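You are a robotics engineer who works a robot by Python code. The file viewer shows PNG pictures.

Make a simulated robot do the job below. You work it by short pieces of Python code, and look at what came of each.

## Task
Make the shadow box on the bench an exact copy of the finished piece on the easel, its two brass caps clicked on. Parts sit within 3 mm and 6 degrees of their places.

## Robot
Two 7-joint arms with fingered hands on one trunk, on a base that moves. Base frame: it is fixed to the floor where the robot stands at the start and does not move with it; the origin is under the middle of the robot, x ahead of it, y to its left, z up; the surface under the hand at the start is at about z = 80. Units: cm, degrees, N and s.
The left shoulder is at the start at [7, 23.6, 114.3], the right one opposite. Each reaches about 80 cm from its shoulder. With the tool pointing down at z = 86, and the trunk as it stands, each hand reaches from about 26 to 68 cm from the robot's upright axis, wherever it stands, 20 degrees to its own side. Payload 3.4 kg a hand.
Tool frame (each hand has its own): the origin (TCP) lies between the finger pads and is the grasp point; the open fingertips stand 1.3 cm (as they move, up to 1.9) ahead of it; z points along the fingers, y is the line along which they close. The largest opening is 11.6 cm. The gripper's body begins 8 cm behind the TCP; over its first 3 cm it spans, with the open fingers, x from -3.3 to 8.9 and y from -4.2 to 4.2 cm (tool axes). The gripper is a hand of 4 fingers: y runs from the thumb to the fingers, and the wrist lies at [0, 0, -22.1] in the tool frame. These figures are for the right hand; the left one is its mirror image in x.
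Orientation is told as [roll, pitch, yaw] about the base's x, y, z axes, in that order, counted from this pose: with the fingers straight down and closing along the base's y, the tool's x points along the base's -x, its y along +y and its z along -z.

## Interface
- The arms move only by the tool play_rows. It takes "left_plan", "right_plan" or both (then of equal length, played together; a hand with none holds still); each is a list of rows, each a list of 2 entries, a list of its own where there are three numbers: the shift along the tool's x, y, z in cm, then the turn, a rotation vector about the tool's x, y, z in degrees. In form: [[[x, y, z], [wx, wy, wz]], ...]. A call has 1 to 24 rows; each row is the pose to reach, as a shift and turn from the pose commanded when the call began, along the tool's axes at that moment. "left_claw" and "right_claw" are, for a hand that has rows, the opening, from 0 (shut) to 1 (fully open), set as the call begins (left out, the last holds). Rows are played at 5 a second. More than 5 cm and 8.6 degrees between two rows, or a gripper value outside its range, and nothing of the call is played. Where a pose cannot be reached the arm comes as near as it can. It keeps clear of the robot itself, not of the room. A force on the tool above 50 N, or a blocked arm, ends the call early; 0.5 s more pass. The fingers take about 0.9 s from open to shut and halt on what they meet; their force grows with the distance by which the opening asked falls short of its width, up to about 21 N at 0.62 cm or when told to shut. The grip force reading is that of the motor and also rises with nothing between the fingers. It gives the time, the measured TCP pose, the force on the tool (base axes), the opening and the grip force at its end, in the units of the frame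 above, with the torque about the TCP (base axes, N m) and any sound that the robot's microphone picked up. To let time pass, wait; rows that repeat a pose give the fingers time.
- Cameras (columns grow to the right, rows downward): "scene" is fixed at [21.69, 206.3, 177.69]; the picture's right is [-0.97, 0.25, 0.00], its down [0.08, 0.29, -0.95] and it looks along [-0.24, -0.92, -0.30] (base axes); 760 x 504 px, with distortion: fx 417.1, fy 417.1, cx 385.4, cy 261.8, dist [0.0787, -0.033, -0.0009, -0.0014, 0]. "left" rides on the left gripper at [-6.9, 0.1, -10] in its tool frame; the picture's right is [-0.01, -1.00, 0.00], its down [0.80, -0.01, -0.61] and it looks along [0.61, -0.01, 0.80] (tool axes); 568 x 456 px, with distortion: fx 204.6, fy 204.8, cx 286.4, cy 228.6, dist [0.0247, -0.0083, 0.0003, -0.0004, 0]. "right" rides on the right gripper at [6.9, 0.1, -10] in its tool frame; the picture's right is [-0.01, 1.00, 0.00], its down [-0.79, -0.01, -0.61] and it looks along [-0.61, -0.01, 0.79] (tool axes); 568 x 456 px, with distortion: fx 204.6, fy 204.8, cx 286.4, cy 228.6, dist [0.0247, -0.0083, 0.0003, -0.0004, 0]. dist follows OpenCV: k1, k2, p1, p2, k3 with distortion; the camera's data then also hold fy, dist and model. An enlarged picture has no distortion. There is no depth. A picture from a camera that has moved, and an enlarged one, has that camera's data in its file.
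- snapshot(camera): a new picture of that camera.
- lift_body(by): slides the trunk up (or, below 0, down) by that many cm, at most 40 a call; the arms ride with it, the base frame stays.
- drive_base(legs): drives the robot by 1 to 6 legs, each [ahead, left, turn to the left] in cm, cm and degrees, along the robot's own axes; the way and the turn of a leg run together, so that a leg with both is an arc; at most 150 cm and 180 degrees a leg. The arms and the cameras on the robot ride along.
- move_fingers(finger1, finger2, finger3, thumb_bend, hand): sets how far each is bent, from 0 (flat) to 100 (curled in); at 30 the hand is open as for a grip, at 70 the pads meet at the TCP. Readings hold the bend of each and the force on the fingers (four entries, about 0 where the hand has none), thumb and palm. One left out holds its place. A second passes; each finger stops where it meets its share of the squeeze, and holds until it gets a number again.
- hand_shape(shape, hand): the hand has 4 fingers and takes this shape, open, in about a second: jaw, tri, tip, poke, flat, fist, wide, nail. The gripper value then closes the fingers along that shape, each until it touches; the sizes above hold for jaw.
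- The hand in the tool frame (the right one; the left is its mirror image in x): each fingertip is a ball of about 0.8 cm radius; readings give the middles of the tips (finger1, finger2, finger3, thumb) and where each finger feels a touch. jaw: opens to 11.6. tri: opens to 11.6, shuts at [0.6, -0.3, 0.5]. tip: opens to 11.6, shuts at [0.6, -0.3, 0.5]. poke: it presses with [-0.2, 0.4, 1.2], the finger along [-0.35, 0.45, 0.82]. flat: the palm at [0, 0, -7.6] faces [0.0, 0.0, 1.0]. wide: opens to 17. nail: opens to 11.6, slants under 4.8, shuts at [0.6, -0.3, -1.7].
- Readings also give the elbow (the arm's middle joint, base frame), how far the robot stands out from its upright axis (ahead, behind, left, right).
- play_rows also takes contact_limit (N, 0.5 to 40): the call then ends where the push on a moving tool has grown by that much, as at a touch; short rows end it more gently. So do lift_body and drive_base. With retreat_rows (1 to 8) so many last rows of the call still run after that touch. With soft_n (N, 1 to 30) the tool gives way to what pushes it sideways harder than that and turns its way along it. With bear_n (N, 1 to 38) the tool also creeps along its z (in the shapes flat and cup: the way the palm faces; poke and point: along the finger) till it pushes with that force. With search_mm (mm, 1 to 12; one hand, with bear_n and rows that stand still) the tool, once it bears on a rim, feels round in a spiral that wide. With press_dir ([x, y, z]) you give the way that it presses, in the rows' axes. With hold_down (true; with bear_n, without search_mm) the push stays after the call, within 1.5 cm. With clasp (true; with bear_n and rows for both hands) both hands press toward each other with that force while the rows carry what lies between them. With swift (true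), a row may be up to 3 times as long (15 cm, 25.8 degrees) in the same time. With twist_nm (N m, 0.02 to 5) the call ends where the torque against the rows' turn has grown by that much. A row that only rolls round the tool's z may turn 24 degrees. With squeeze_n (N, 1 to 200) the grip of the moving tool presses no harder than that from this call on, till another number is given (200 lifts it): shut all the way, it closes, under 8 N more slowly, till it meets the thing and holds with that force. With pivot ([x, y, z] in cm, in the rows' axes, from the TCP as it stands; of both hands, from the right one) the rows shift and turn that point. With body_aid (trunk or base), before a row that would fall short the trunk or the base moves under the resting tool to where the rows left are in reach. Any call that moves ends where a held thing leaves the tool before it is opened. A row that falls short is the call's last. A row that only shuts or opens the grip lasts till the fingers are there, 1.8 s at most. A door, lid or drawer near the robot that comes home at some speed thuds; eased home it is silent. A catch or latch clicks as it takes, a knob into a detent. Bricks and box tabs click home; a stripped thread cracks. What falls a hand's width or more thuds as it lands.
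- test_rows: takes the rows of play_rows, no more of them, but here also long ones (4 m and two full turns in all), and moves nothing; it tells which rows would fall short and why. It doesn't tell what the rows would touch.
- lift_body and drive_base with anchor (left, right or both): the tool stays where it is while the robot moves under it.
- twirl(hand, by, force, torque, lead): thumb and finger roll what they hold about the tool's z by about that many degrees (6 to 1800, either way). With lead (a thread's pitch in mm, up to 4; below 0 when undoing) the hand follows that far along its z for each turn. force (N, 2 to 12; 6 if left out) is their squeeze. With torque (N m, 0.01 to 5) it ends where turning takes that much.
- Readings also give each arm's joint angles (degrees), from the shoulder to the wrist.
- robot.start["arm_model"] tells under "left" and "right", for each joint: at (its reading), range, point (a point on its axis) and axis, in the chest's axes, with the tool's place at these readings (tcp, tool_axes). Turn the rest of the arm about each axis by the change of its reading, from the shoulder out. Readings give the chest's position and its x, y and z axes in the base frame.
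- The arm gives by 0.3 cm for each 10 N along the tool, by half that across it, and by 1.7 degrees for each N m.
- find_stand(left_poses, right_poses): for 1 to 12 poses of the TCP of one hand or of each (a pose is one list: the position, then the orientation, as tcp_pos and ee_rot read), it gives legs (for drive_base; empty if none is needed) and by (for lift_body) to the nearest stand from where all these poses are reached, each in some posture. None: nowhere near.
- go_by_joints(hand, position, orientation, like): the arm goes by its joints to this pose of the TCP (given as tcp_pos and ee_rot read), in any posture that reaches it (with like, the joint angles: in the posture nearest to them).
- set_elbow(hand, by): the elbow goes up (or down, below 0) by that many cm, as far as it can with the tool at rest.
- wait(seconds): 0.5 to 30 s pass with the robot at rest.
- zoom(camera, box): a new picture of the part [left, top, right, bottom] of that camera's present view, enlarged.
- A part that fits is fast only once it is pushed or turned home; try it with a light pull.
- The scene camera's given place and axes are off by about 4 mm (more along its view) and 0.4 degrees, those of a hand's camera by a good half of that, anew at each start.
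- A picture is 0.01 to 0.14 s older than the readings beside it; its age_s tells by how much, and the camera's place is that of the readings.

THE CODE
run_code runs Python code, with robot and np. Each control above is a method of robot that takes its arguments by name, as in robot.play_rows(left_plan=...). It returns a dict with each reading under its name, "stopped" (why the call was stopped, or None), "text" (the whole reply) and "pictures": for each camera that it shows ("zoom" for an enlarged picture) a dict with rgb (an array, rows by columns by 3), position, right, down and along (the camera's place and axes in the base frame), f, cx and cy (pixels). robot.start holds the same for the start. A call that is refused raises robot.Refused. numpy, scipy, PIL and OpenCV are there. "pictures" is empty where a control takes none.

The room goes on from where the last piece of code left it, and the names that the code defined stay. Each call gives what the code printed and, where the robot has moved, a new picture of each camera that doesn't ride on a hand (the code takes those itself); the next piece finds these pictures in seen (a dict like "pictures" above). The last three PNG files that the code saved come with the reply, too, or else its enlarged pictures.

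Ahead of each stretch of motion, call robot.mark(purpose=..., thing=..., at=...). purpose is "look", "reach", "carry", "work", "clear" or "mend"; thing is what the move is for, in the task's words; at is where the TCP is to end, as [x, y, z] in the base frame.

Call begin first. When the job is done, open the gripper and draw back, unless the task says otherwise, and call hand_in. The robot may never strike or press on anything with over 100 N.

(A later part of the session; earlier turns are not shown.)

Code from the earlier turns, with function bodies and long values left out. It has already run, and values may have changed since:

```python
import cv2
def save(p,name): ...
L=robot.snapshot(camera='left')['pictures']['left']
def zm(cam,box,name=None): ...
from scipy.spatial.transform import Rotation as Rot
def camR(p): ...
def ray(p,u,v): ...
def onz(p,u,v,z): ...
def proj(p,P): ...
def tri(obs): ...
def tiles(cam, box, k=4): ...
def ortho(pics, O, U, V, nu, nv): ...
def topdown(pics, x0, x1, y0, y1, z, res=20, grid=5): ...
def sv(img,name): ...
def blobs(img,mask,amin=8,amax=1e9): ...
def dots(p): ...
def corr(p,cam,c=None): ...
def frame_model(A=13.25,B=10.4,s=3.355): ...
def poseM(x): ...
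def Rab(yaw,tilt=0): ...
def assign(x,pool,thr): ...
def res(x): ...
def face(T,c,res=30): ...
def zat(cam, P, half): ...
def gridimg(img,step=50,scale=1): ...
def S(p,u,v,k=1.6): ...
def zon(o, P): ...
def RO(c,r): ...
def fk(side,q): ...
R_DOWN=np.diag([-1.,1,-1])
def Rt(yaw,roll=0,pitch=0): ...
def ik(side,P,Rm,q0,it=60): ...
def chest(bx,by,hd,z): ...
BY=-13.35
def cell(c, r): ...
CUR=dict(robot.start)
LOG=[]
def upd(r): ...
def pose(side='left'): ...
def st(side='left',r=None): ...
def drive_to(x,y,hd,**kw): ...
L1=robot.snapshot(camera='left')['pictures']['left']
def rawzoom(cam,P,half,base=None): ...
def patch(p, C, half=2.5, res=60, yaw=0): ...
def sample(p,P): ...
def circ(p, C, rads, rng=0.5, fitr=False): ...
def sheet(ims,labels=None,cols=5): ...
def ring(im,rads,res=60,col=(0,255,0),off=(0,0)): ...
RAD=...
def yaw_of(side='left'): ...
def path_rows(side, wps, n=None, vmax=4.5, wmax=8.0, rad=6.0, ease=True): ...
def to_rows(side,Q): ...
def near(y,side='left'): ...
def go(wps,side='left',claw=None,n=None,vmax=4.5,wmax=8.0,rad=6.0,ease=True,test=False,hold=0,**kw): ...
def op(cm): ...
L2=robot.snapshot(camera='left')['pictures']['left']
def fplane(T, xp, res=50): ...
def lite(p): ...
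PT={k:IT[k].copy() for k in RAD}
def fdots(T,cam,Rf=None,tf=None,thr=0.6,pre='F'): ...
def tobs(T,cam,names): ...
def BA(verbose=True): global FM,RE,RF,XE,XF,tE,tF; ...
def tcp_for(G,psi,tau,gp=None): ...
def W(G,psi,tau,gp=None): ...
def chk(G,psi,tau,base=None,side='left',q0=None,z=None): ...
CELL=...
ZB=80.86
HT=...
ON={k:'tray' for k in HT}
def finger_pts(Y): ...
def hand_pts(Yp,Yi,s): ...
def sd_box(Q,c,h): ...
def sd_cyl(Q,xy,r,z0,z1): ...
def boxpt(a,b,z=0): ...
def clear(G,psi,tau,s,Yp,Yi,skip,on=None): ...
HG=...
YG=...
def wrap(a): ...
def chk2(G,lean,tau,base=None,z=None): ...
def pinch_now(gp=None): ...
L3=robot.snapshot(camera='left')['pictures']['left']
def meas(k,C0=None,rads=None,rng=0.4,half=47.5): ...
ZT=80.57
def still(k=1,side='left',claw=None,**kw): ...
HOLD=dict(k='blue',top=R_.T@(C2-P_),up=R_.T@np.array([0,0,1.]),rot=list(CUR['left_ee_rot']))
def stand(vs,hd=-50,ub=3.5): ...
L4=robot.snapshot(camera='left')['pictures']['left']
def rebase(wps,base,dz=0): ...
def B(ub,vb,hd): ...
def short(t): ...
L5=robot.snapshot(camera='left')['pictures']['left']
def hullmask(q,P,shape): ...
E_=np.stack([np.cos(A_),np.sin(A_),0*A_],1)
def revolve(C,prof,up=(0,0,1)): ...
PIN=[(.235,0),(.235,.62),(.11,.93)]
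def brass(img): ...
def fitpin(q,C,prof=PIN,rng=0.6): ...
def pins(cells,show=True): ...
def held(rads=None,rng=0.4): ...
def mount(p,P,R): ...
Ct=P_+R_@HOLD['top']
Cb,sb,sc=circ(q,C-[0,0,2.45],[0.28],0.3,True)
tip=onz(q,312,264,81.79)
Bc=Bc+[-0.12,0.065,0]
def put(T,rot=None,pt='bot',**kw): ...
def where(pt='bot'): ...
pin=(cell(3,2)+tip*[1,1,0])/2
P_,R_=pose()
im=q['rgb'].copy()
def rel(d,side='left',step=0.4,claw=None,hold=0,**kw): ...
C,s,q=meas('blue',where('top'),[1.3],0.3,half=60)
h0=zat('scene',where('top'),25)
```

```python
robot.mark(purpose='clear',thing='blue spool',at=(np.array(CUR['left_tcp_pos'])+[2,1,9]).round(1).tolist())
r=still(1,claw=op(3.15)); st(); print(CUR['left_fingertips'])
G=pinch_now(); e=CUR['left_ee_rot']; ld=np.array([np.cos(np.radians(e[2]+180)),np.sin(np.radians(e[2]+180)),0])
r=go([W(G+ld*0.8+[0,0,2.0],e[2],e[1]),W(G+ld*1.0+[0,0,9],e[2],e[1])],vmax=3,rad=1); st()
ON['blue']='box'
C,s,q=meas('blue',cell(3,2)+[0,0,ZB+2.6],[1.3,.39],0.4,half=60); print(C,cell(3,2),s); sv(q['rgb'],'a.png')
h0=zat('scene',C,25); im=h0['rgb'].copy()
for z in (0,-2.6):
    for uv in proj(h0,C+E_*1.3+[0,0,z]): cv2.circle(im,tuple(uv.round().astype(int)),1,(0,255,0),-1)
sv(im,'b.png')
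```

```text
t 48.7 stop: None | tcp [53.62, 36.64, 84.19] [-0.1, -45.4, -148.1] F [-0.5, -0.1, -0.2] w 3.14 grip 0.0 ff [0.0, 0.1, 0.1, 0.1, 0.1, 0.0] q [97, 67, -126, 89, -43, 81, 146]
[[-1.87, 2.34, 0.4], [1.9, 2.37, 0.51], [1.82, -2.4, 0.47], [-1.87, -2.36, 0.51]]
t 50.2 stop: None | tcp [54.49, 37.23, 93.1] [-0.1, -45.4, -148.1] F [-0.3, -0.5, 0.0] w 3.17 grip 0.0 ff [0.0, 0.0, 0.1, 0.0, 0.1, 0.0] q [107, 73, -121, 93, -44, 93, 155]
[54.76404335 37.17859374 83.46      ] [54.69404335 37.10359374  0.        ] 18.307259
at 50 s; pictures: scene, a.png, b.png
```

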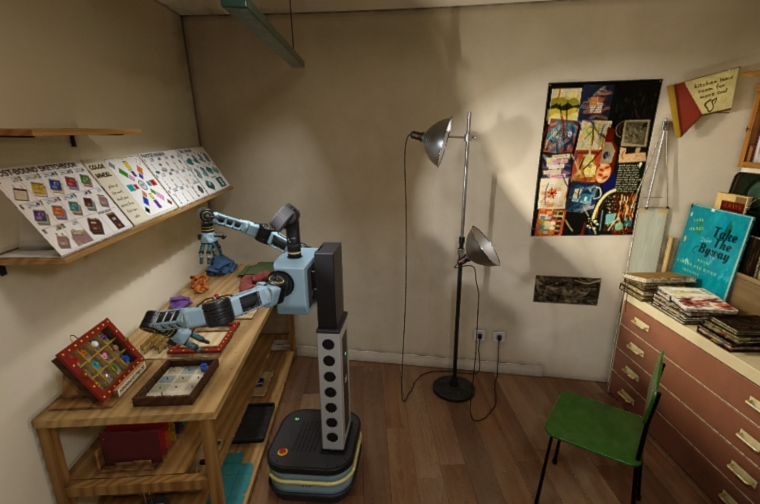

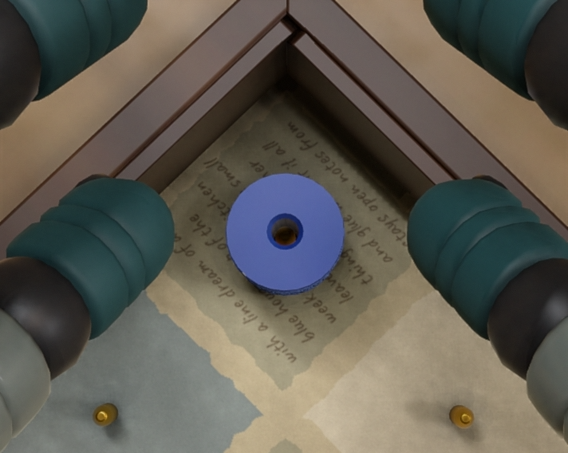

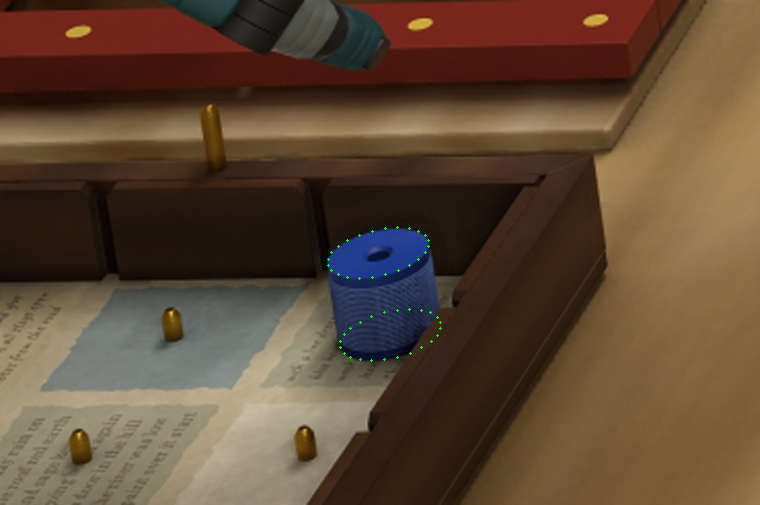

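```python
Bc=Bc+[0.04,0,0]
for tau in (45,50,55,60):
    print(tau,[clear(cell(3,0)+[0,0,ZB+1.1+dz],135+BY+180,-tau,1,Y,Y,'purple') for dz,Y in ((0,2.0),(0,2.3),(.25,2.3),(.25,2.45))])
def rideG(G,b0,b1): return Rot.from_euler('z',b1[2]-b0[2],degrees=True).as_matrix()@(np.array(G)-[b0[0],b0[1],0])+[b1[0],b1[1],0]
def jl(G,psi,tau,base,q0):
    c,Rc=chest(base[0]+0.2,base[1]-0.1,base[2],CUR['chest position'][2])
    q,e,pts=ik('left',Rc.T@(tcp_for(G,psi,-tau)-c),Rc.T@Rt(psi,0,-tau),q0,40); q[6]=wrap(q[6]); return q,e,float(np.linalg.norm(pts[5]-pts[1]))
def pen(q,e,d): return 50*e+3*max(0,d-53)+0.5*max(0,q[1]-72)+0.5*max(0,0-q[1])+0.6*max(0,q[5]-98)+0.6*max(0,28-q[5])+0.5*max(0,abs(q[6])-150)+0.5*max(0,q[3]-120)+(100 if d>56.5 else 0)
Q0=[85,45,-92,80,-80,80,0]
def plan(k,lp,tau,leans=None,Gp=None,Gc_=None,Yo=None,top=4,cmin=0.35):
    Gp=np.array([*PT[k][:2],ZT+HG[k]]) if Gp is None else Gp; Gc_=cell(*CELL[k])+[0,0,ZB+HG[k]] if Gc_ is None else Gc_
    cur=tuple(CUR['robot x, y, heading']); qn=np.array(CUR['left_joint angles']); Yo=Yo or YG[k]+0.5
    dist=lambda a,b: np.hypot(a[0]-b[0],a[1]-b[1])+0.4*abs(a[2]-b[2])
    SB=[]
    for vb in (15,22,29,36,43):
        for hd in (-15,-28,-40):
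            b=B(5 if hd>-25 else 4,vb,hd); q,e,d=jl(Gc_+[0,0,3],lp+BY+180,tau,b,Q0); SB.append((b,q,pen(q,e,d),d,vb))
    out=[]
    for ln in (leans if leans is not None else range(0,360,20)):
        c=clear(Gp,ln+180,-tau,1,Yo,Yo,k)
        if c[0]<cmin: continue
        for vb in (-22,-12,-2,8,18):
            for hd in (-28,-45):
                b=B(4,vb,hd); q,e,d=jl(Gp+[0,0,3],ln+180,tau,b,Q0); p=pen(q,e,d)
                if p>30: continue
                for b2,q2,p2,d2,vb2 in SB:
                    cost=p+p2+0.25*(dist(cur,b)+dist(b,b2))+0.06*(np.abs(q-qn).max()+np.abs(q2-q).max())-6*min(c[0],1.0)
                    out.append((cost,ln,c,(4,vb,hd),(5 if b2[2]>-25 else 4,vb2,b2[2]),np.round(q).astype(int).tolist(),int(d),np.round(q2).astype(int).tolist(),int(d2)))
    out.sort(key=lambda o:o[0]); seen_=set(); res_=[]
    for o in out:
        if o[1] not in seen_: seen_.add(o[1]); res_.append(o)
    for o in res_[:top]: print(round(o[0]),*o[1:])
    return res_
pl=plan('purple',135,52)
sv(np.zeros((8,8,3),np.uint8),'a.png')
```

```text
45 [(-0.05, 'wall'), (-0.05, 'wall'), (0.2, 'wall'), (0.2, 'wall')]
50 [(0.17, 'wall'), (0.17, 'wall'), (0.42, 'wall'), (0.39, 'wall')]
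55 [(0.37, 'wall'), (0.37, 'wall'), (0.49, 'wall'), (0.39, 'wall')]
60 [(0.56, 'wall'), (0.49, 'wall'), (0.49, 'wall'), (0.39, 'wall')]
24 180 (0.57, 'cork') (4, 18, -45) (4, 43, -28) [88, -6, -119, 63, -125, 89, 33] 52 [50, 72, -75, 122, -145, 31, -48] 33
27 200 (0.61, 'tealbead') (4, 8, -45) (4, 43, -28) [93, 3, -122, 76, -113, 99, 50] 49 [50, 72, -75, 122, -145, 31, -48] 33
36 240 (1.16, 'tealbead') (4, -12, -28) (4, 43, -28) [92, 4, -122, 70, -100, 107, 63] 50 [50, 72, -75, 122, -145, 31, -48] 33
42 260 (1.1, 'green') (4, -12, -45) (4, 43, -28) [92, 29, -121, 79, -88, 113, 82] 48 [50, 72, -75, 122, -145, 31, -48] 33
at 50 s; pictures: a.png
```

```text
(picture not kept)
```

```python
def relpose(w_,base):   # pose in the robot's own frame
    Rz=Rot.from_euler('z',-base[2],degrees=True).as_matrix(); return np.r_[Rz@(np.array(w_[:3])-[base[0],base[1],0]),w_[3]-base[2],w_[4],w_[5]]
def track(a,b,q,N=10):
    Q=[]
    for t in np.linspace(0,1,N+1)[1:]:
        p=a+(b-a)*t; q,e,_=ik('left',p[:3]-[0.25,0,CUR['chest position'][2]],Rt(p[3],p[4],p[5]),q,12); Q.append(q)
    return np.array(Q)
def chain(segs):
    cur=CUR['robot x, y, heading']; e=CUR['left_ee_rot']; a=relpose((*CUR['left_tcp_pos'],e[2],e[0],e[1]),cur); q=np.array(CUR['left_joint angles']); out=[]; info=[]
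    for base,w_ in segs:
        b=relpose(w_,base); best=None; d=wrap(b[3]-a[3])
        for dd in ([d] if abs(d)<50 else [d,d-360*np.sign(d)]):
            bb=b.copy(); bb[3]=a[3]+dd; Q=track(a,bb,q,max(2,int(abs(dd)/25)+2)); c=max(0,np.abs(Q[:,6]).max()-165)*10+abs(dd)*0.1
            if best is None or c<best[0]: best=(c,bb,Q)
        info.append((round(best[1][3]-a[3]),np.round(best[2][-1]).astype(int).tolist())); a=best[1]; q=best[2][-1]; out.append(a)
    Rz=Rot.from_euler('z',cur[2],degrees=True).as_matrix()
    return [(*(Rz@p[:3]+[cur[0],cur[1],0]),p[3]+cur[2],p[4],p[5]) for p in out],info
def ctest(segs):
    wps,info=chain(segs); return short(go(wps,test=True,rad=1.5)),info
def seq(k,Gp,ln,bt,Gc_,lp,bb,tau,up=9):
    return [(bt,W(Gp+[0,0,6],ln+180,-tau)),(bt,W(Gp,ln+180,-tau)),(bt,W(Gp+[0,0,up],ln+180,-tau)),(bb,W(Gc_+[0,0,up],lp+BY+180,-tau)),(bb,W(Gc_,lp+BY+180,-tau))]
Gp=np.array([*PT['purple'][:2],ZT+1.08]); Gc=cell(3,0)+[0,0,ZB+1.08]
print([(l,clear(Gp,l+180,-55,1,2.45,2.45,'purple')) for l in range(150,260,10)])
for ln,bt,bb in [(185,B(4,10,-45),B(4,23,-25)),(185,B(4,10,-45),B(4,32,-35)),(185,B(4,10,-45),B(4,16,-25)),(185,B(4,10,-45),B(4,40,-30))]:
    print(ctest(seq('purple',Gp,ln,bt,Gc,135,bb,55)))
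sv(np.zeros((8,8,3),np.uint8),'a.png')
```

```text
[(150, (-0.5, 'cork')), (160, (-0.03, 'cork')), (170, (0.34, 'cork')), (180, (0.61, 'cork')), (190, (0.95, 'cork')), (200, (0.56, 'tealbead')), (210, (0.24, 'tealbead')), (220, (0.13, 'tealbead')), (230, (0.36, 'tealbead')), (240, (0.93, 'tealbead')), (250, (1.11, 'green'))]
('left hand would fall short: row 15 (row 15: joint 2 at its end (1 is at the shoulder); short by 3.9 cm and 310.0 degrees; another posture of the arm reaches the last pose', [(-182, [104, 2, -130, 87, -113, 91, 48]), (0, [94, 0, -131, 80, -119, 89, 50]), (0, [105, 5, -124, 89, -115, 95, 45]), (-83, [109, 104, -124, 117, -70, 29, -128]), (0, [100, 94, -134, 109, -32, 13, -169])])
('left hand would fall short: row 16 (row 16: joint 2 at its end (1 is at the shoulder); short by 2.5 cm and 314.0 degrees; another posture of the arm reaches the last pose', [(-182, [104, 2, -130, 87, -113, 91, 48]), (0, [94, 0, -131, 80, -119, 89, 50]), (0, [105, 5, -124, 89, -115, 95, 45]), (-73, [95, 112, -114, 131, -98, 22, -97]), (0, [98, 103, -135, 121, -125, 6, -77])])
('left hand would fall short: row 15 (row 15: joint 2 at its end (1 is at the shoulder); short by 1.5 cm and 312.0 degrees; another posture of the arm reaches the last pose', [(-182, [104, 2, -130, 87, -113, 91, 48]), (0, [94, 0, -131, 80, -119, 89, 50]), (0, [105, 5, -124, 89, -115, 95, 45]), (-83, [110, 109, -121, 108, -56, 38, -147]), (0, [104, 100, -136, 100, -27, 26, -178])])
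('left hand would fall short: row 15 (row 15: joint 6 at its end (1 is at the shoulder); short by 2.7 cm and 308.0 degrees; another posture of the arm reaches the last pose', [(-182, [104, 2, -130, 87, -113, 91, 48]), (0, [94, 0, -131, 80, -119, 89, 50]), (0, [105, 5, -124, 89, -115, 95, 45]), (-78, [122, 85, -143, 130, -140, 23, -44]), (0, [62, 79, -97, 121, -164, 19, -23])])
at 50 s; pictures: scene, a.png
```

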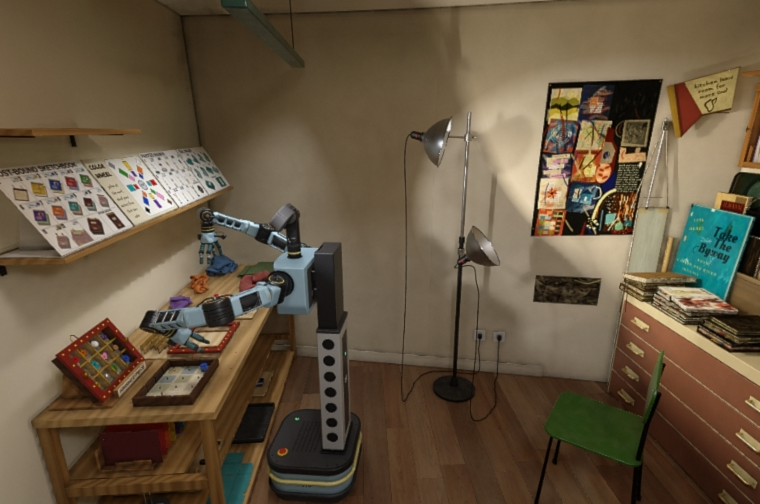

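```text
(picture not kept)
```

```python
def to_rows(side,Q):
    P0,R0_=pose(side); rows=[]; prev=np.zeros(3)
    for q in Q:
        rv=np.degrees(Rot.from_matrix(R0_.T@Rt(q[3],q[4],q[5])).as_rotvec()); a=np.linalg.norm(rv)
        if a>1e-6: rv=min([rv+rv/a*360*k for k in(-1,0,1)],key=lambda v:np.linalg.norm(v-prev))
        prev=rv; rows.append([(R0_.T@(q[:3]-P0)).round(4).tolist(),rv.round(3).tolist()])
    return rows
for ln,bt,bb in [(188,B(4,6,-45),B(4,23,-25)),(188,B(4,6,-45),B(4,16,-15)),(188,B(4,6,-45),B(4,40,-30)),(188,B(4,6,-45),B(4,40,-15)),(188,B(4,6,-45),B(4,30,-15))]:
    t,i=ctest(seq('purple',Gp,ln,bt,Gc,135,bb,55)); print(t,i[1],i[3:],'\n   ',jl(Gc,135+BY+180,55,bb,Q0))
sv(np.zeros((8,8,3),np.uint8),'a.png')
```

```text
every row is in reach (0, [96, 5, -133, 89, -119, 91, 55]) [(-86, [106, 104, -121, 117, -69, 28, -129]), (0, [98, 94, -132, 109, -31, 13, -169])] 
    (array([  59.76617818,   92.68243709,  -95.39328202,  108.57281243,
        -21.05656096,   11.68825852, -178.18917722]), np.float64(1.1591615051503243e-10), 38.41535070210905)
every row is in reach (0, [96, 5, -133, 89, -119, 91, 55]) [(-96, [126, 87, -144, 102, -42, 30, -153]), (0, [89, 79, -123, 94, -15, 23, -184])] 
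    (array([  48.69693834,   80.46793693,  -76.7602257 ,   93.51719093,
        -34.23546164,   26.08519479, -169.73551049]), np.float64(4.7664655742347644e-14), 43.75991588521152)
every row is in reach (0, [96, 5, -133, 89, -119, 91, 55]) [(-81, [122, 85, -142, 130, -140, 23, -44]), (0, [62, 79, -97, 121, -164, 19, -24])] 
    (array([  29.61051562,   77.90750065,  -62.17246488,  120.68378812,
       -158.36990572,   20.30154783,  -40.60666443]), np.float64(1.163208590337554e-13), 33.641285278499645)
every row is in reach (0, [96, 5, -133, 89, -119, 91, 55]) [(-96, [113, 51, -135, 117, -153, 15, -16]), (0, [77, 54, -109, 108, -157, 17, -33])] 
    (array([  48.1728844 ,   54.37605051,  -74.21613105,  107.81202487,
       -135.97706634,   25.90972594,  -68.53418832]), np.float64(4.6048432255985435e-14), 38.70724012908477)
every row is in reach (0, [96, 5, -133, 89, -119, 91, 55]) [(-96, [143, 63, -147, 123, -142, 0, -34]), (0, [93, 65, -128, 107, -135, 1, -54])] 
    (array([  61.63695107,   69.54390934,  -90.69312   ,  106.6603871 ,
        -98.6487893 ,   12.45013595, -100.73868901]), np.float64(4.695659877385546e-10), 39.13750145525437)
at 50 s; pictures: scene, a.png
```

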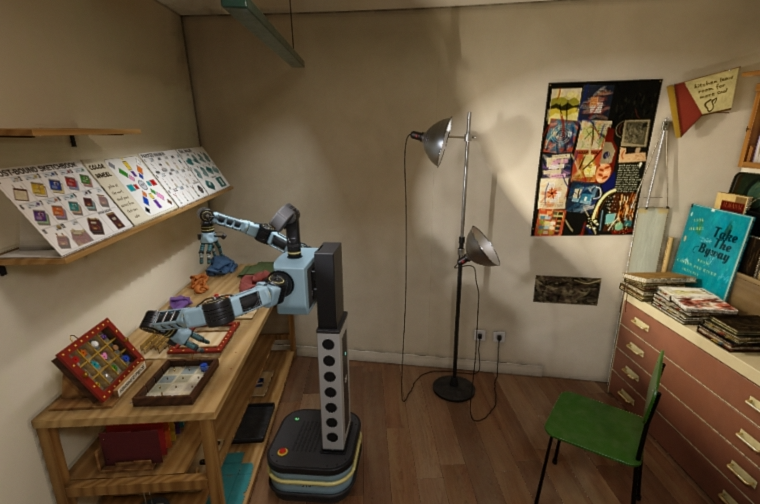

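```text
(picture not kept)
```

```python
_t=[];_M=[]
for pp,tp,er in ((L,robot.start['left_tcp_pos'],robot.start['left_ee_rot']),(L1,LOG[1]['left_tcp_pos'],LOG[1]['left_ee_rot']),(L2,LOG[2]['left_tcp_pos'],LOG[2]['left_ee_rot']),(L3,LOG[3]['left_tcp_pos'],LOG[3]['left_ee_rot']),(L4,[53.04,11.49,95.06],[0,-44.9,84.8]),(L5,[53.91,36.59,90.5],[-0.1,-45.3,-148.0]),(robot.snapshot(camera='left')['pictures']['left'],CUR['left_tcp_pos'],CUR['left_ee_rot'])):
    t,M=mount(pp,np.array(tp),Rot.from_euler('xyz',er,degrees=True).as_matrix()@R_DOWN); _t.append(t); _M.append(M)
print(np.round(_t,2)); TM=np.mean(_t,0); MM=Rot.from_matrix(np.array(_M)).mean().as_matrix()
def cpose():
    # tool pose as the left camera's picture has it
    p=robot.snapshot(camera='left')['pictures']['left']; R=camR(p).T@MM; return np.array(p['position'])-R@TM,R
RAD.update({'yellow':[.39,.67],'purple':[.39,.67],'tealbead':[.39,.67],'green':[.39,1.3]})
def arm_to(ws,claw=None,**kw):
    b=tuple(CUR['robot x, y, heading']); wps,info=chain([(b,w_) for w_ in ws]); t=short(go(wps,test=True,**{k:v for k,v in kw.items() if k in('rad',)}))
    if not t.startswith('every'): print('NOT MOVED:',t,info); return None
    return go(wps,claw=claw,**kw)
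NAME={'purple':'purple bead','yellow':'yellow bead','red':'red spool','star':'orange star','white':'white knob','gear':'brass gear','house':'teal house','heart':'pink heart','cork':'cork','thimble':'thimble','green':'green button','cap1':'brass cap','cap2':'brass cap'}
def approach(k,ln,tau,bt,opening,hov=6,h=None):
    Gp=np.array([*PT[k][:2],ZT+(h or HG[k])])
    robot.mark(purpose='reach',thing=NAME[k],at=tcp_for(Gp,ln+180,-tau).round(1).tolist())
    if bt is not None: drive_to(*bt)
    r=arm_to([W(Gp+[0,0,hov],ln+180,-tau)],claw=op(opening)); st(); print(CUR['robot x, y, heading'])
    C,s,q=meas(k); print('seen',np.round(C,2),np.round(C-PT[k],2),round(s,1)); return C,q
for bb in (B(4,44,-20),B(4,48,-15)): print(ctest(seq('purple',Gp,188,B(4,6,-45),Gc,135,bb,55)))
C,q=approach('purple',188,55,B(4,6,-45),3.5)
sv(ring(patch(q,C,2.5,50),RAD['purple'],50),'a.png')
```

```text
[[-7.010e+00 -1.000e-02 -1.006e+01]
 [-6.980e+00 -1.000e-02 -9.960e+00]
 [-6.970e+00  3.000e-02 -1.002e+01]
 [-6.930e+00 -3.000e-02 -1.000e+01]
 [-6.690e+00  9.000e-02 -1.003e+01]
 [-6.670e+00  1.600e-01 -9.980e+00]
 [-6.800e+00  1.000e-01 -1.001e+01]]
('every row is in reach', [(-179, [106, 7, -131, 95, -113, 92, 53]), (0, [96, 5, -133, 89, -119, 91, 55]), (0, [107, 11, -126, 97, -114, 97, 50]), (-91, [112, 53, -133, 120, -156, 22, -12]), (0, [74, 55, -106, 111, -164, 23, -25])])
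('every row is in reach', [(-179, [106, 7, -131, 95, -113, 92, 53]), (0, [96, 5, -133, 89, -119, 91, 55]), (0, [107, 11, -126, 97, -114, 97, 50]), (-96, [107, 37, -127, 112, -155, 23, -7]), (0, [77, 40, -108, 104, -162, 26, -22])])
t 58.4 stop: None | tcp [54.47, -20.81, 89.72] [-0.1, -55.0, 8.0] F [-0.4, -0.6, 1.0] w 3.52 grip 0.0 ff [0.0, 0.0, 0.1, 0.0, 0.0, 0.0] q [108, 5, -133, 95, -110, 91, 54]
[5.14, 5.59, -44.8]
seen [ 53.66 -20.95  82.71] [ 0.03 -0.09  0.  ] 10.7
at 58 s; pictures: scene, a.png
```

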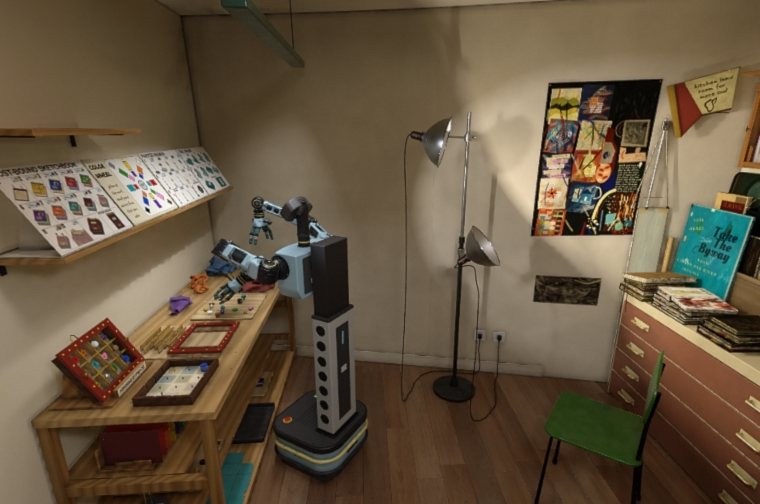

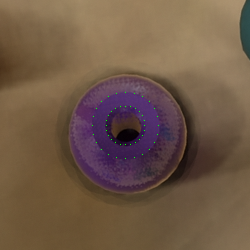

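```python
TM=np.array([-6.9,0.07,-10.0]); P_,R_=cpose(); print(P_-pose()[0],CUR['left_fingertips'])
ims=[]
for t in CUR['left_fingertips']:
    c=P_+R_@np.array([np.sign(t[0])*1.9,np.sign(t[1])*2.56,0.5]); qq=zat('left',c,30); im=qq['rgb'].copy()
    d=c-qq['position']; D_=np.linalg.norm(d); d/=D_; a=np.cross(d,[0,0,1]); a/=np.linalg.norm(a); b=np.cross(d,a)
    for uv in proj(qq,c+0.8*(E_[:,:1]*a+E_[:,1:2]*b)): cv2.circle(im,tuple(uv.round().astype(int)),2,(255,0,0),-1)
    ims.append(cv2.resize(im,None,fx=.75,fy=.75))
sv(sheet([ims[0],ims[3],ims[1],ims[2]],cols=2),'a.png')
```

```text
[-0.05118941 -0.15405327 -0.01903705] [[-1.91, 2.54, 0.39], [1.89, 2.62, 0.58], [1.92, -2.52, 0.53], [-1.98, -2.57, 0.49]]
at 58 s; pictures: a.png
```

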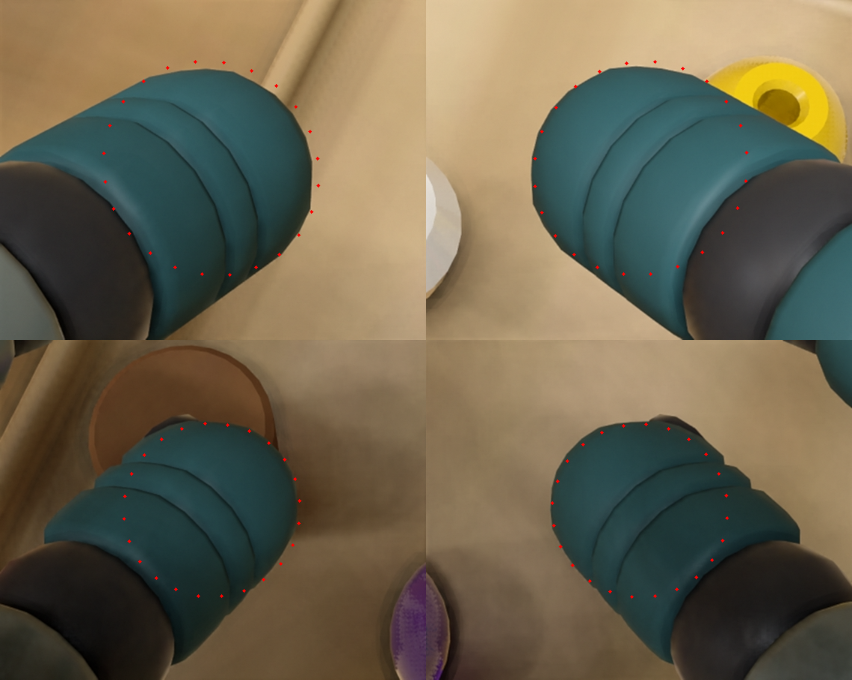

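```python
_pose0=pose
def sync():
    P,R=cpose(); CUR['left_tcp_raw']=CUR['left_tcp_pos']; CUR['left_tcp_pos']=P.round(3).tolist(); CUR['left_ee_rot']=Rot.from_matrix(R@R_DOWN).as_euler('xyz',degrees=True).round(2).tolist()
def upd(r):
    for k,v in r.items():
        if k!='pictures': CUR[k]=v
    LOG.append({k:v for k,v in r.items() if k!='pictures'}); sync(); return r
sync()
def grip(k,C,h=None,sq=6,off=(0,0),tol=0.12,rot=None):
    e=rot or CUR['left_ee_rot']; G=np.array([C[0]+off[0],C[1]+off[1],ZT+(h or HG[k])])
    go([W(G,near(e[2]),e[1])],vmax=2.0,contact_limit=4); st()
    C2,s,q=meas(k,C,half=60); G[:2]=C2[:2]+off; d=G-pinch_now(); print('pinch error',np.round(-d,2),'seen',np.round(C2-C,2))
    if CUR['stopped'] or np.linalg.norm(d)>0.5: return q,False
    if np.linalg.norm(d)>tol: rel(d); print('then',np.round(pinch_now()-G,2))
    still(1,claw=0,squeeze_n=sq); st(); print(CUR['left_fingertips'])
    C3,s,q=meas(k,C2,half=60); P,R=pose(); print('moved by',np.round(C3-C2,2))
    HOLD.clear(); HOLD.update(k=k,top=R.T@(C3-P),bot=R.T@(C3-[0,0,HT[k]]-P),rot=list(CUR['left_ee_rot']),C=C3); return q,True
HG['purple']=HG['yellow']=1.05
q,ok=grip('purple',C); sv(q['rgb'],'a.png'); h0=zat('scene',C,20); sv(h0['rgb'],'b.png')
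```

```text
t 61.5 stop: None | tcp [54.455, -20.859, 83.345] [0.04, -54.76, 8.01] F [0.3, 0.6, 0.1] w 3.52 grip 0.0 ff [0.1, 0.0, 0.1, 0.0, 0.0, 0.1] q [96, 5, -131, 89, -120, 92, 55]
pinch error [ 0.13  0.05 -0.12] seen [-0.02 -0.05  0.  ]
then [-0.11  0.16 -0.13]
t 64.2 stop: None | tcp [54.21, -20.742, 83.322] [0.22, -54.86, 7.9] F [0.5, -0.7, 0.3] w 0.47 grip 6.4 ff [0.0, 4.7, 4.9, 0.0, 0.0, 0.0] q [96, 5, -131, 89, -120, 93, 55]
[[-1.91, 0.76, 0.44], [1.81, 1.82, 0.37], [1.83, -1.89, 0.36], [-1.89, -0.39, 0.32]]
moved by [-0.06  0.13  0.  ]
at 64 s; pictures: scene, a.png, b.png
```

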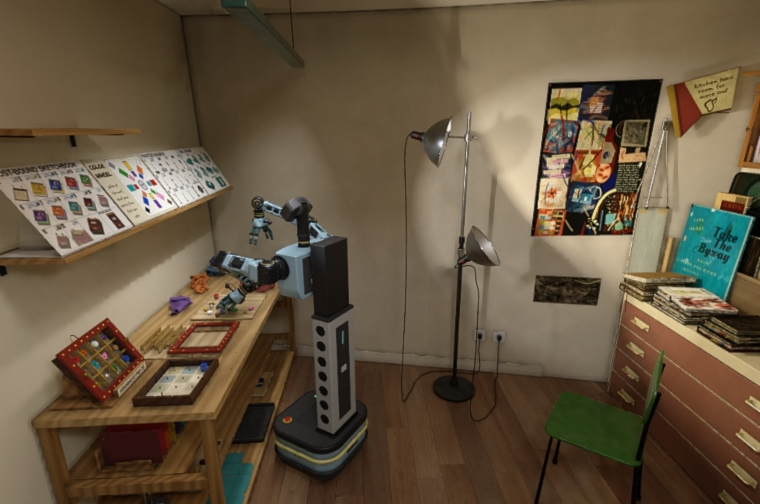

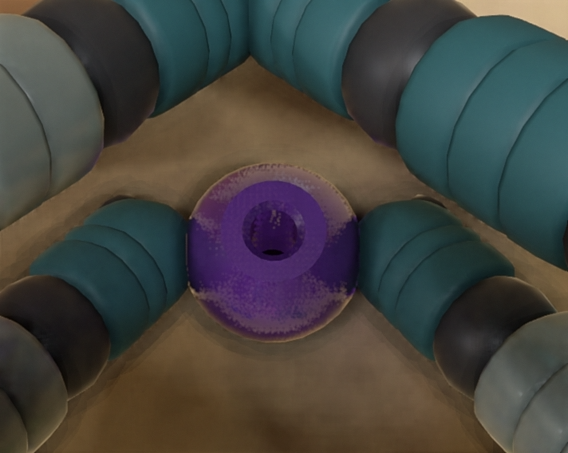

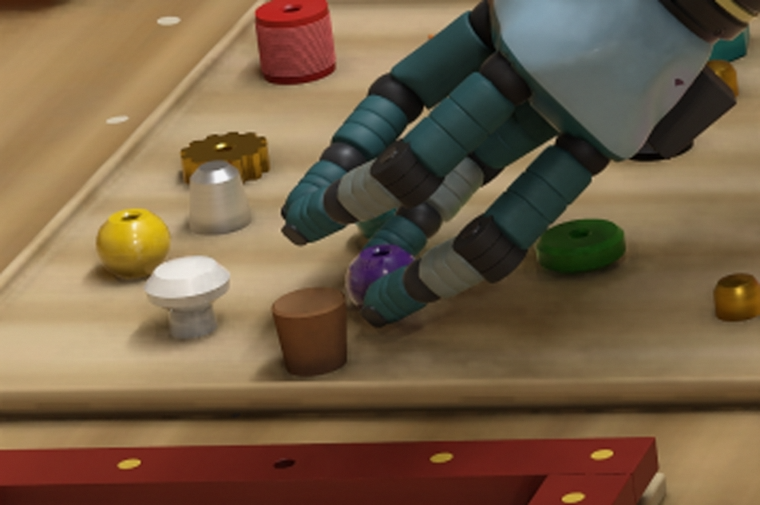

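```python
def carry(lp,bb,hov=5.5,up=9,Gc=None,frac=0.4):
    k=HOLD['k']; tau=-HOLD['rot'][1]; G=pinch_now(); hgt=G[2]-where()[2]
    Gc=cell(*CELL[k])+[0,0,ZB+hgt] if Gc is None else Gc; psi=lp+BY+180
    robot.mark(purpose='carry',thing=NAME[k],at=tcp_for(Gc,psi,-tau).round(1).tolist())
    b0=tuple(CUR['robot x, y, heading']); y0=yaw_of(); bb=bb or b0
    wps,info=chain([(b0,W(G+[0,0,4],y0,-tau)),(b0,W(G+[0,0,up],y0,-tau)),(bb,W(Gc+[0,0,up],psi,-tau)),(bb,W(Gc+[0,0,hov],psi,-tau)),(bb,W(Gc,psi,-tau))])
    t=short(go(wps,test=True,rad=1.5))
    if not t.startswith('every'): print('NOT MOVED',t,info); return False
    if bb==b0: go(wps[:4],rad=4)
    else:
        a,b=np.array(wps[1]),np.array(wps[2]); go([wps[0],tuple(a+(b-a)*frac)],rad=3); st()
        if CUR['stopped']: return False
        drive_to(*bb); print(CUR['robot x, y, heading'],CUR['stopped'])
        if CUR['stopped']: return False
        arm_to([W(Gc+[0,0,up],psi,-tau),W(Gc+[0,0,hov],psi,-tau)],rad=3)
    st(); return not CUR['stopped']
def sphere(q,C,r,rng=0.3):
    d=C-q['position']; d/=np.linalg.norm(d); a=np.cross(d,[0,1,0]); a/=np.linalg.norm(a); b=np.cross(d,a)
    an=np.linspace(0,2*np.pi,48,endpoint=False); e=np.cos(an)[:,None]*a+np.sin(an)[:,None]*b; best=None
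    g=np.arange(-rng,rng+1e-6,0.015); cs=C+(g[:,None,None]*a+g[None,:,None]*b).reshape(-1,3)
    for rr in np.arange(r-0.06,r+0.07,0.02):
        s=np.sqrt(np.linalg.norm(sample(q,cs[:,None]+e*(rr-.03))-sample(q,cs[:,None]+e*(rr+.03)),axis=-1)+2).mean(1)
        if best is None or s.max()>best[0]: best=(s.max(),cs[s.argmax()],rr)
    return best[1],best[2]
def dotsat(im,q,P,col=(0,255,0),sz=1):
    for uv in proj(q,P).reshape(-1,2): cv2.circle(im,tuple(uv.round().astype(int)),sz,col,-1)
def look(cells=None,half=70):
    k=HOLD['k']; c0=CELL[k]; filled=[CELL[j] for j in CELL if ON[j]=='box']
    po=pins([(c,r) for c in range(4) for r in range(3) if (c,r) not in filled and abs(c-c0[0])<=2] if cells is None else cells)
    dd=np.array([po[c]-cell(*c) for c in po if c!=c0]); off=np.median(dd,0)*[1,1,0] if len(dd) else np.zeros(3)
    C,d,s,q=held(rng=0.3); print('top',np.round(C,2),'shift in hand',np.round(d,2),round(s,1),'pin offset',np.round(off,2))
    return cell(*c0)+off,C,q
ok=carry(135,B(4,44,-18))
pin,C,q=look(); Cs,rr=sphere(q,C-[0,0,1.05],1.2); print('centre',Cs,rr,'lean',np.degrees((C-Cs)[:2]/1.05))
qq=zat('left',C,90); im=qq['rgb'].copy(); dotsat(im,qq,C+E_*.67); dotsat(im,qq,revolve(pin+[0,0,ZB],PIN),(255,0,0),0); sv(im,'a.png')
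```

```text
t 66.0 stop: None | tcp [52.297, -22.971, 92.661] [-0.08, -54.85, -29.0] F [-0.2, 0.0, 0.1] w 0.47 grip 6.3 ff [0.1, 4.7, 4.7, 0.0, 0.0, 0.0] q [116, 21, -133, 120, -137, 77, 40]
[13.19, 42.08, -17.7] None
t 72.1 stop: None | tcp [66.685, 33.632, 89.079] [-0.03, -54.68, -58.02] F [-0.1, 1.0, 0.2] w 0.47 grip 5.6 ff [0.0, 4.8, 4.7, 0.0, 0.0, 0.0] q [98, 50, -124, 116, -162, 24, -12]
(2, 0) [-0.07 -0.01] 0.97 | (3, 0) [-0.1   0.14] 0.5 | (3, 1) [-0.04 -0.01] 0.83 | 
top [66.26 34.11 88.47] shift in hand [-0.05 -0.05  0.  ] 11.2 pin offset [-0.05 -0.01  0.  ]
centre [66.30172507 34.12604821 87.42436597] 1.2 lean [-2.45676652 -0.79794659]
at 72 s; pictures: scene, a.png
```

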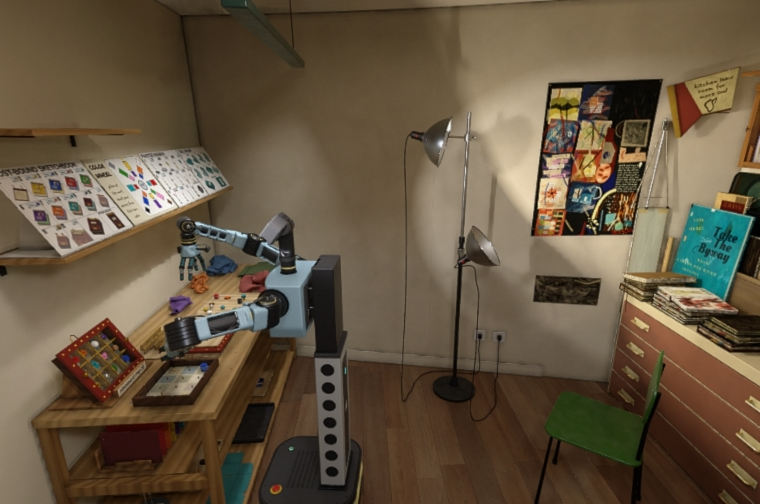

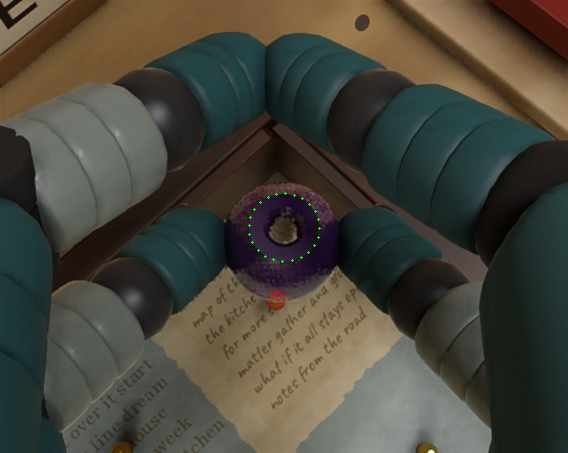

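```python
def setbot(Bt):
    P,R=pose(); HOLD['bot']=R.T@(np.array(Bt)-P)
def insert(pin,zend=-0.1,ztip=81.8,tol=0.2,lim=3,rot=None):
    pin=np.array([pin[0],pin[1],0.])
    put(pin+[0,0,ztip+0.4],rot=rot,vmax=2.0,contact_limit=4); st(); d=pin-where(); print('above the pin, off by',np.round(-d[:2],2),'z',round(where()[2],2))
    if CUR['stopped']: return False
    if np.linalg.norm(d[:2])>tol:
        rel([d[0]*.8,d[1]*.8,-0.15]); d=pin-where(); print('then off by',np.round(-d[:2],2),'z',round(where()[2],2))
        if np.linalg.norm(d[:2])>tol+0.05: return False
    rel([d[0]*.6,d[1]*.6,ZB+zend-where()[2]],step=0.25,contact_limit=lim); st(); print('end: off by',np.round((where()-pin)[:2],2),'over the floor',round(where()[2]-ZB,2))
    return where()[2]-ZB<max(zend,0)+0.3
setbot(2*Cs-C); pin=pin+[-0.02,0.05,0]
ok=insert(pin,zend=0.05); print(ok)
C,d,s,q=held(rng=0.3); print(d); sv(q['rgb'],'a.png'); h0=zat('scene',C,25); sv(h0['rgb'],'b.png')
```

```text
t 74.2 stop: None | tcp [66.791, 33.884, 84.851] [-0.08, -54.71, -58.02] F [0.4, 0.0, -0.7] w 0.47 grip 6.3 ff [0.1, 4.7, 4.7, 0.1, 0.1, 0.0] q [82, 52, -112, 112, -164, 24, -20]
above the pin, off by [0.12 0.02] z 82.15
t 75.7 stop: None | tcp [66.659, 33.754, 83.58] [0.02, -54.84, -58.19] F [0.6, 0.3, 1.2] w 0.47 grip 5.9 ff [0.0, 5.2, 4.7, 0.1, 0.0, 0.0] q [76, 52, -108, 111, -165, 24, -22]
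end: off by [-0.01 -0.11] over the floor 0.02
True
[0.    0.025 0.   ]
at 76 s; pictures: scene, a.png, b.png
```

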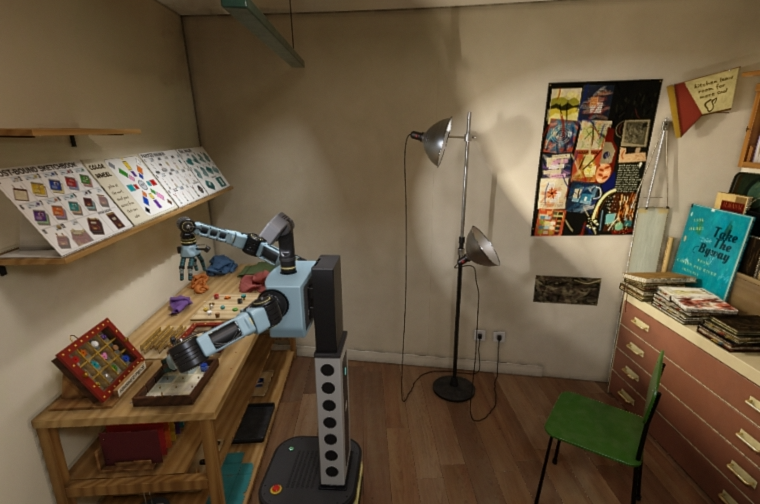

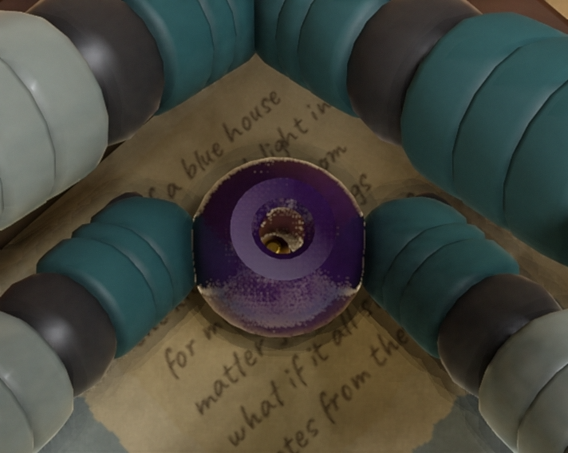

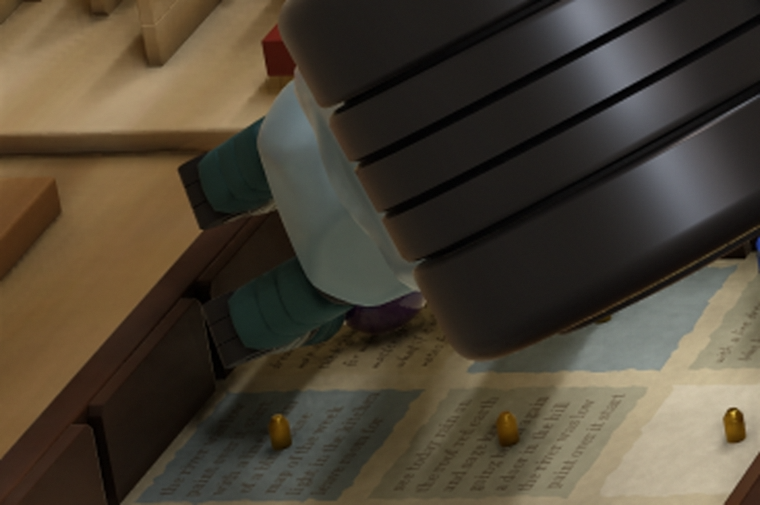

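```python
def release(opening,up=9,back=0.8):
    k=HOLD['k']; e=list(CUR['left_ee_rot']); G=pinch_now(); ld=np.array([np.cos(np.radians(e[2]+180)),np.sin(np.radians(e[2]+180)),0])
    robot.mark(purpose='clear',thing=NAME[k],at=tcp_for(G+ld*back+[0,0,up],e[2],e[1]).round(1).tolist())
    still(1,claw=op(opening)); st()
    go([W(G+ld*back+[0,0,2.0],e[2],e[1]),W(G+ld*back+[0,0,up],e[2],e[1])],vmax=3,rad=1); st(); ON[k]='box'
def verify(k):
    C0=cell(*CELL[k])+[0,0,ZB+HT[k]]; C,s,q=meas(k,C0,None,0.4,half=60); print(k,'top off by',np.round(C-C0,2),round(s,1))
    a=ring(patch(q,C0,3,50,BY),RAD[k],50); h0=zat('scene',C0,16); im=h0['rgb'].copy(); dotsat(im,h0,C0+E_*RAD[k][-1])
    im=im[100:400,180:580]; sv(np.hstack([a,im]),'a.png'); return C,q
release(2.9); C,q=verify('purple')
pl=plan('yellow',315,55)
```

```text
t 76.8 stop: None | tcp [66.648, 33.763, 83.528] [-0.06, -54.81, -58.13] F [-0.6, 0.0, 0.1] w 2.95 grip 0.1 ff [0.1, 0.1, 0.0, 0.0, 0.0, 0.1] q [76, 52, -108, 111, -165, 24, -22]
t 78.3 stop: None | tcp [66.175, 34.449, 92.549] [-0.23, -54.69, -57.88] F [-0.1, -0.3, -0.1] w 3.01 grip 0.1 ff [0.0, 0.0, 0.0, 0.1, 0.0, 0.0] q [86, 59, -104, 121, -141, 31, -39]
purple top off by [-0.05 -0.03  0.  ] 11.0
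27 120 (0.53, 'thimble') (4, 18, -45) (5, 15, -15) [72, 26, -91, 74, -152, 38, -27] 49 [86, 56, -114, 72, -109, 113, 62] 50
31 100 (1.11, 'thimble') (4, 18, -45) (5, 15, -15) [71, 30, -88, 68, -112, 22, -79] 51 [86, 56, -114, 72, -109, 113, 62] 50
38 220 (1.35, 'thimble') (4, -22, -28) (5, 15, -15) [92, 18, -122, 77, -123, 95, 43] 48 [86, 56, -114, 72, -109, 113, 62] 50
45 240 (1.25, 'tealbead') (4, -12, -45) (5, 15, -15) [87, 18, -120, 57, -107, 108, 53] 53 [86, 56, -114, 72, -109, 113, 62] 50
at 78 s; pictures: scene, a.png
```

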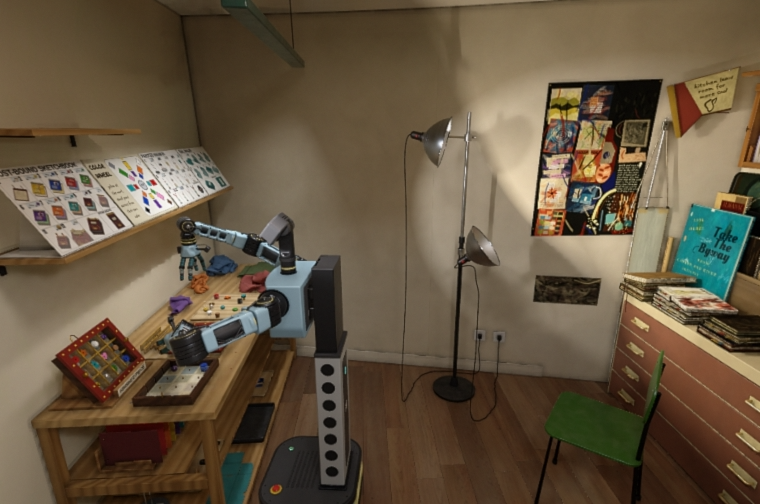

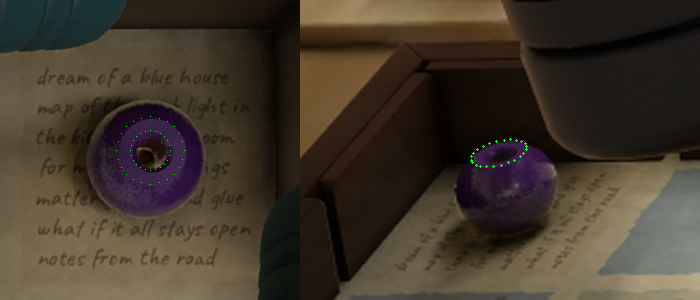

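```python
Gp=np.array([*PT['yellow'][:2],ZT+1.05]); Gc=cell(0,2)+[0,0,ZB+1.05]
for tau in (52,):
  for vb,hd in [(8,-15),(15,-15),(22,-15),(15,-28),(22,-28),(29,-28),(15,-40),(22,-40),(29,-40)]:
    bb=B(5 if hd>-25 else 4,vb,hd); t,i=ctest(seq('yellow',Gp,115,B(4,12,-45),Gc,315,bb,tau)); print(vb,hd,t[:110],i[3:],round(jl(Gc,315+BY+180,tau,bb,Q0)[2]))
print(i[:3]); print([(l,clear(Gp,l+180,-52,1,2.55,2.55,'yellow')) for l in range(80,140,10)])
sv(np.zeros((8,8,3),np.uint8),'a.png')
```

```text
8 -15 every row is in reach [(157, [84, 66, -98, 70, -122, 115, 46]), (0, [75, 59, -102, 60, -118, 105, 50])] 53
15 -15 every row is in reach [(157, [97, 62, -116, 80, -107, 115, 60]), (0, [85, 56, -116, 71, -106, 107, 63])] 50
22 -15 every row is in reach [(157, [105, 54, -126, 85, -93, 115, 73]), (0, [90, 49, -124, 77, -96, 107, 74])] 49
15 -28 left hand would fall short: row 21, 22 (row 21: joint 3, 6 at its end (1 is at the shoulder); short by 2.0 cm  [(170, [85, 86, -99, 89, -115, 115, 59]), (0, [72, 79, -101, 81, -112, 108, 64])] 48
22 -28 left hand would fall short: row 22 (row 22: joint 3, 6 at its end (1 is at the shoulder); short by 1.9 cm and  [(170, [109, 79, -127, 96, -102, 115, 73]), (0, [90, 73, -122, 88, -101, 109, 76])] 46
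29 -28 every row is in reach [(170, [116, 68, -137, 99, -87, 115, 86]), (0, [96, 63, -130, 91, -91, 107, 86])] 45
15 -40 left hand would fall short: row 17, 18, 19, 20, 21, 22, 23, 24 (row 17: joint 3, 6 at its end (1 is at the sho [(182, [53, 107, -78, 95, -107, 111, 60]), (0, [41, 98, -80, 87, -105, 98, 66])] 46
22 -40 left hand would fall short: row 18, 19, 20, 21, 22, 23, 24 (row 18: joint 3, 6 at its end (1 is at the shoulde [(182, [71, 102, -89, 104, -106, 115, 71]), (0, [55, 94, -90, 96, -105, 106, 76])] 43
29 -40 left hand would fall short: row 19, 20, 21, 22, 23, 24 (row 19: joint 3, 6 at its end (1 is at the shoulder);  [(182, [103, 96, -117, 108, -100, 115, 84]), (0, [80, 88, -112, 101, -100, 111, 87])] 41
[(20, [78, 41, -94, 88, -139, 37, -38]), (0, [67, 38, -89, 82, -147, 33, -37]), (0, [75, 42, -85, 91, -136, 42, -45])]
[(80, (0.43, 'white')), (90, (1.01, 'thimble')), (100, (0.99, 'thimble')), (110, (0.9, 'thimble')), (120, (0.5, 'thimble')), (130, (0.17, 'thimble'))]
at 78 s; pictures: scene, a.png
```

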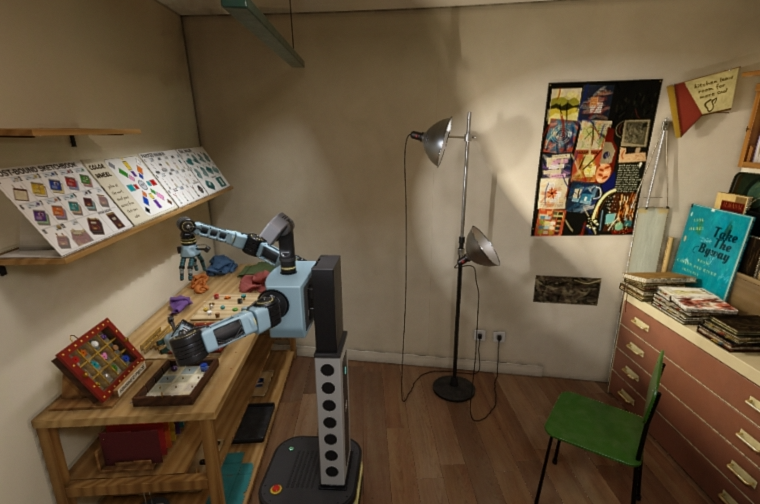

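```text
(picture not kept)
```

```python
C,q=approach('yellow',110,52,B(4,13,-45),3.5)
q,ok=grip('yellow',C,tol=0.22) if np.linalg.norm(C-PT['yellow'])<0.3 else (q,False)
print(ok); sv(q['rgb'],'a.png')
```

```text
t 82.1 stop: None | tcp [62.51, -27.406, 89.468] [0.15, -51.71, -70.18] F [0.0, -0.5, 0.9] w 3.54 grip 0.1 ff [0.1, 0.1, 0.1, 0.1, 0.0, 0.0] q [86, 38, -104, 86, -131, 30, -41]
[6.49, 11.94, -44.8]
seen [ 62.5  -26.54  82.76] [ 0.03 -0.04  0.  ] 10.1
t 85.0 stop: None | tcp [62.841, -27.364, 83.422] [0.25, -51.78, -70.17] F [-0.2, 0.0, -0.4] w 3.54 grip 0.1 ff [0.0, 0.0, 0.0, 0.0, 0.0, 0.1] q [77, 36, -102, 79, -139, 25, -38]
pinch error [ 0.08 -0.04 -0.  ] seen [ 0.   -0.05  0.  ]
t 87.3 stop: None | tcp [62.859, -27.364, 83.433] [0.3, -51.79, -70.21] F [-0.2, 0.6, 0.1] w 0.34 grip 6.0 ff [0.1, 3.4, 3.4, 0.0, 0.1, 0.0] q [77, 36, -102, 79, -140, 25, -38]
[[-1.91, 0.76, 0.51], [1.89, 1.82, 0.52], [1.9, -1.91, 0.43], [-1.9, -0.53, 0.38]]
moved by [0.03 0.   0.  ]
True
at 87 s; pictures: scene, a.png
```

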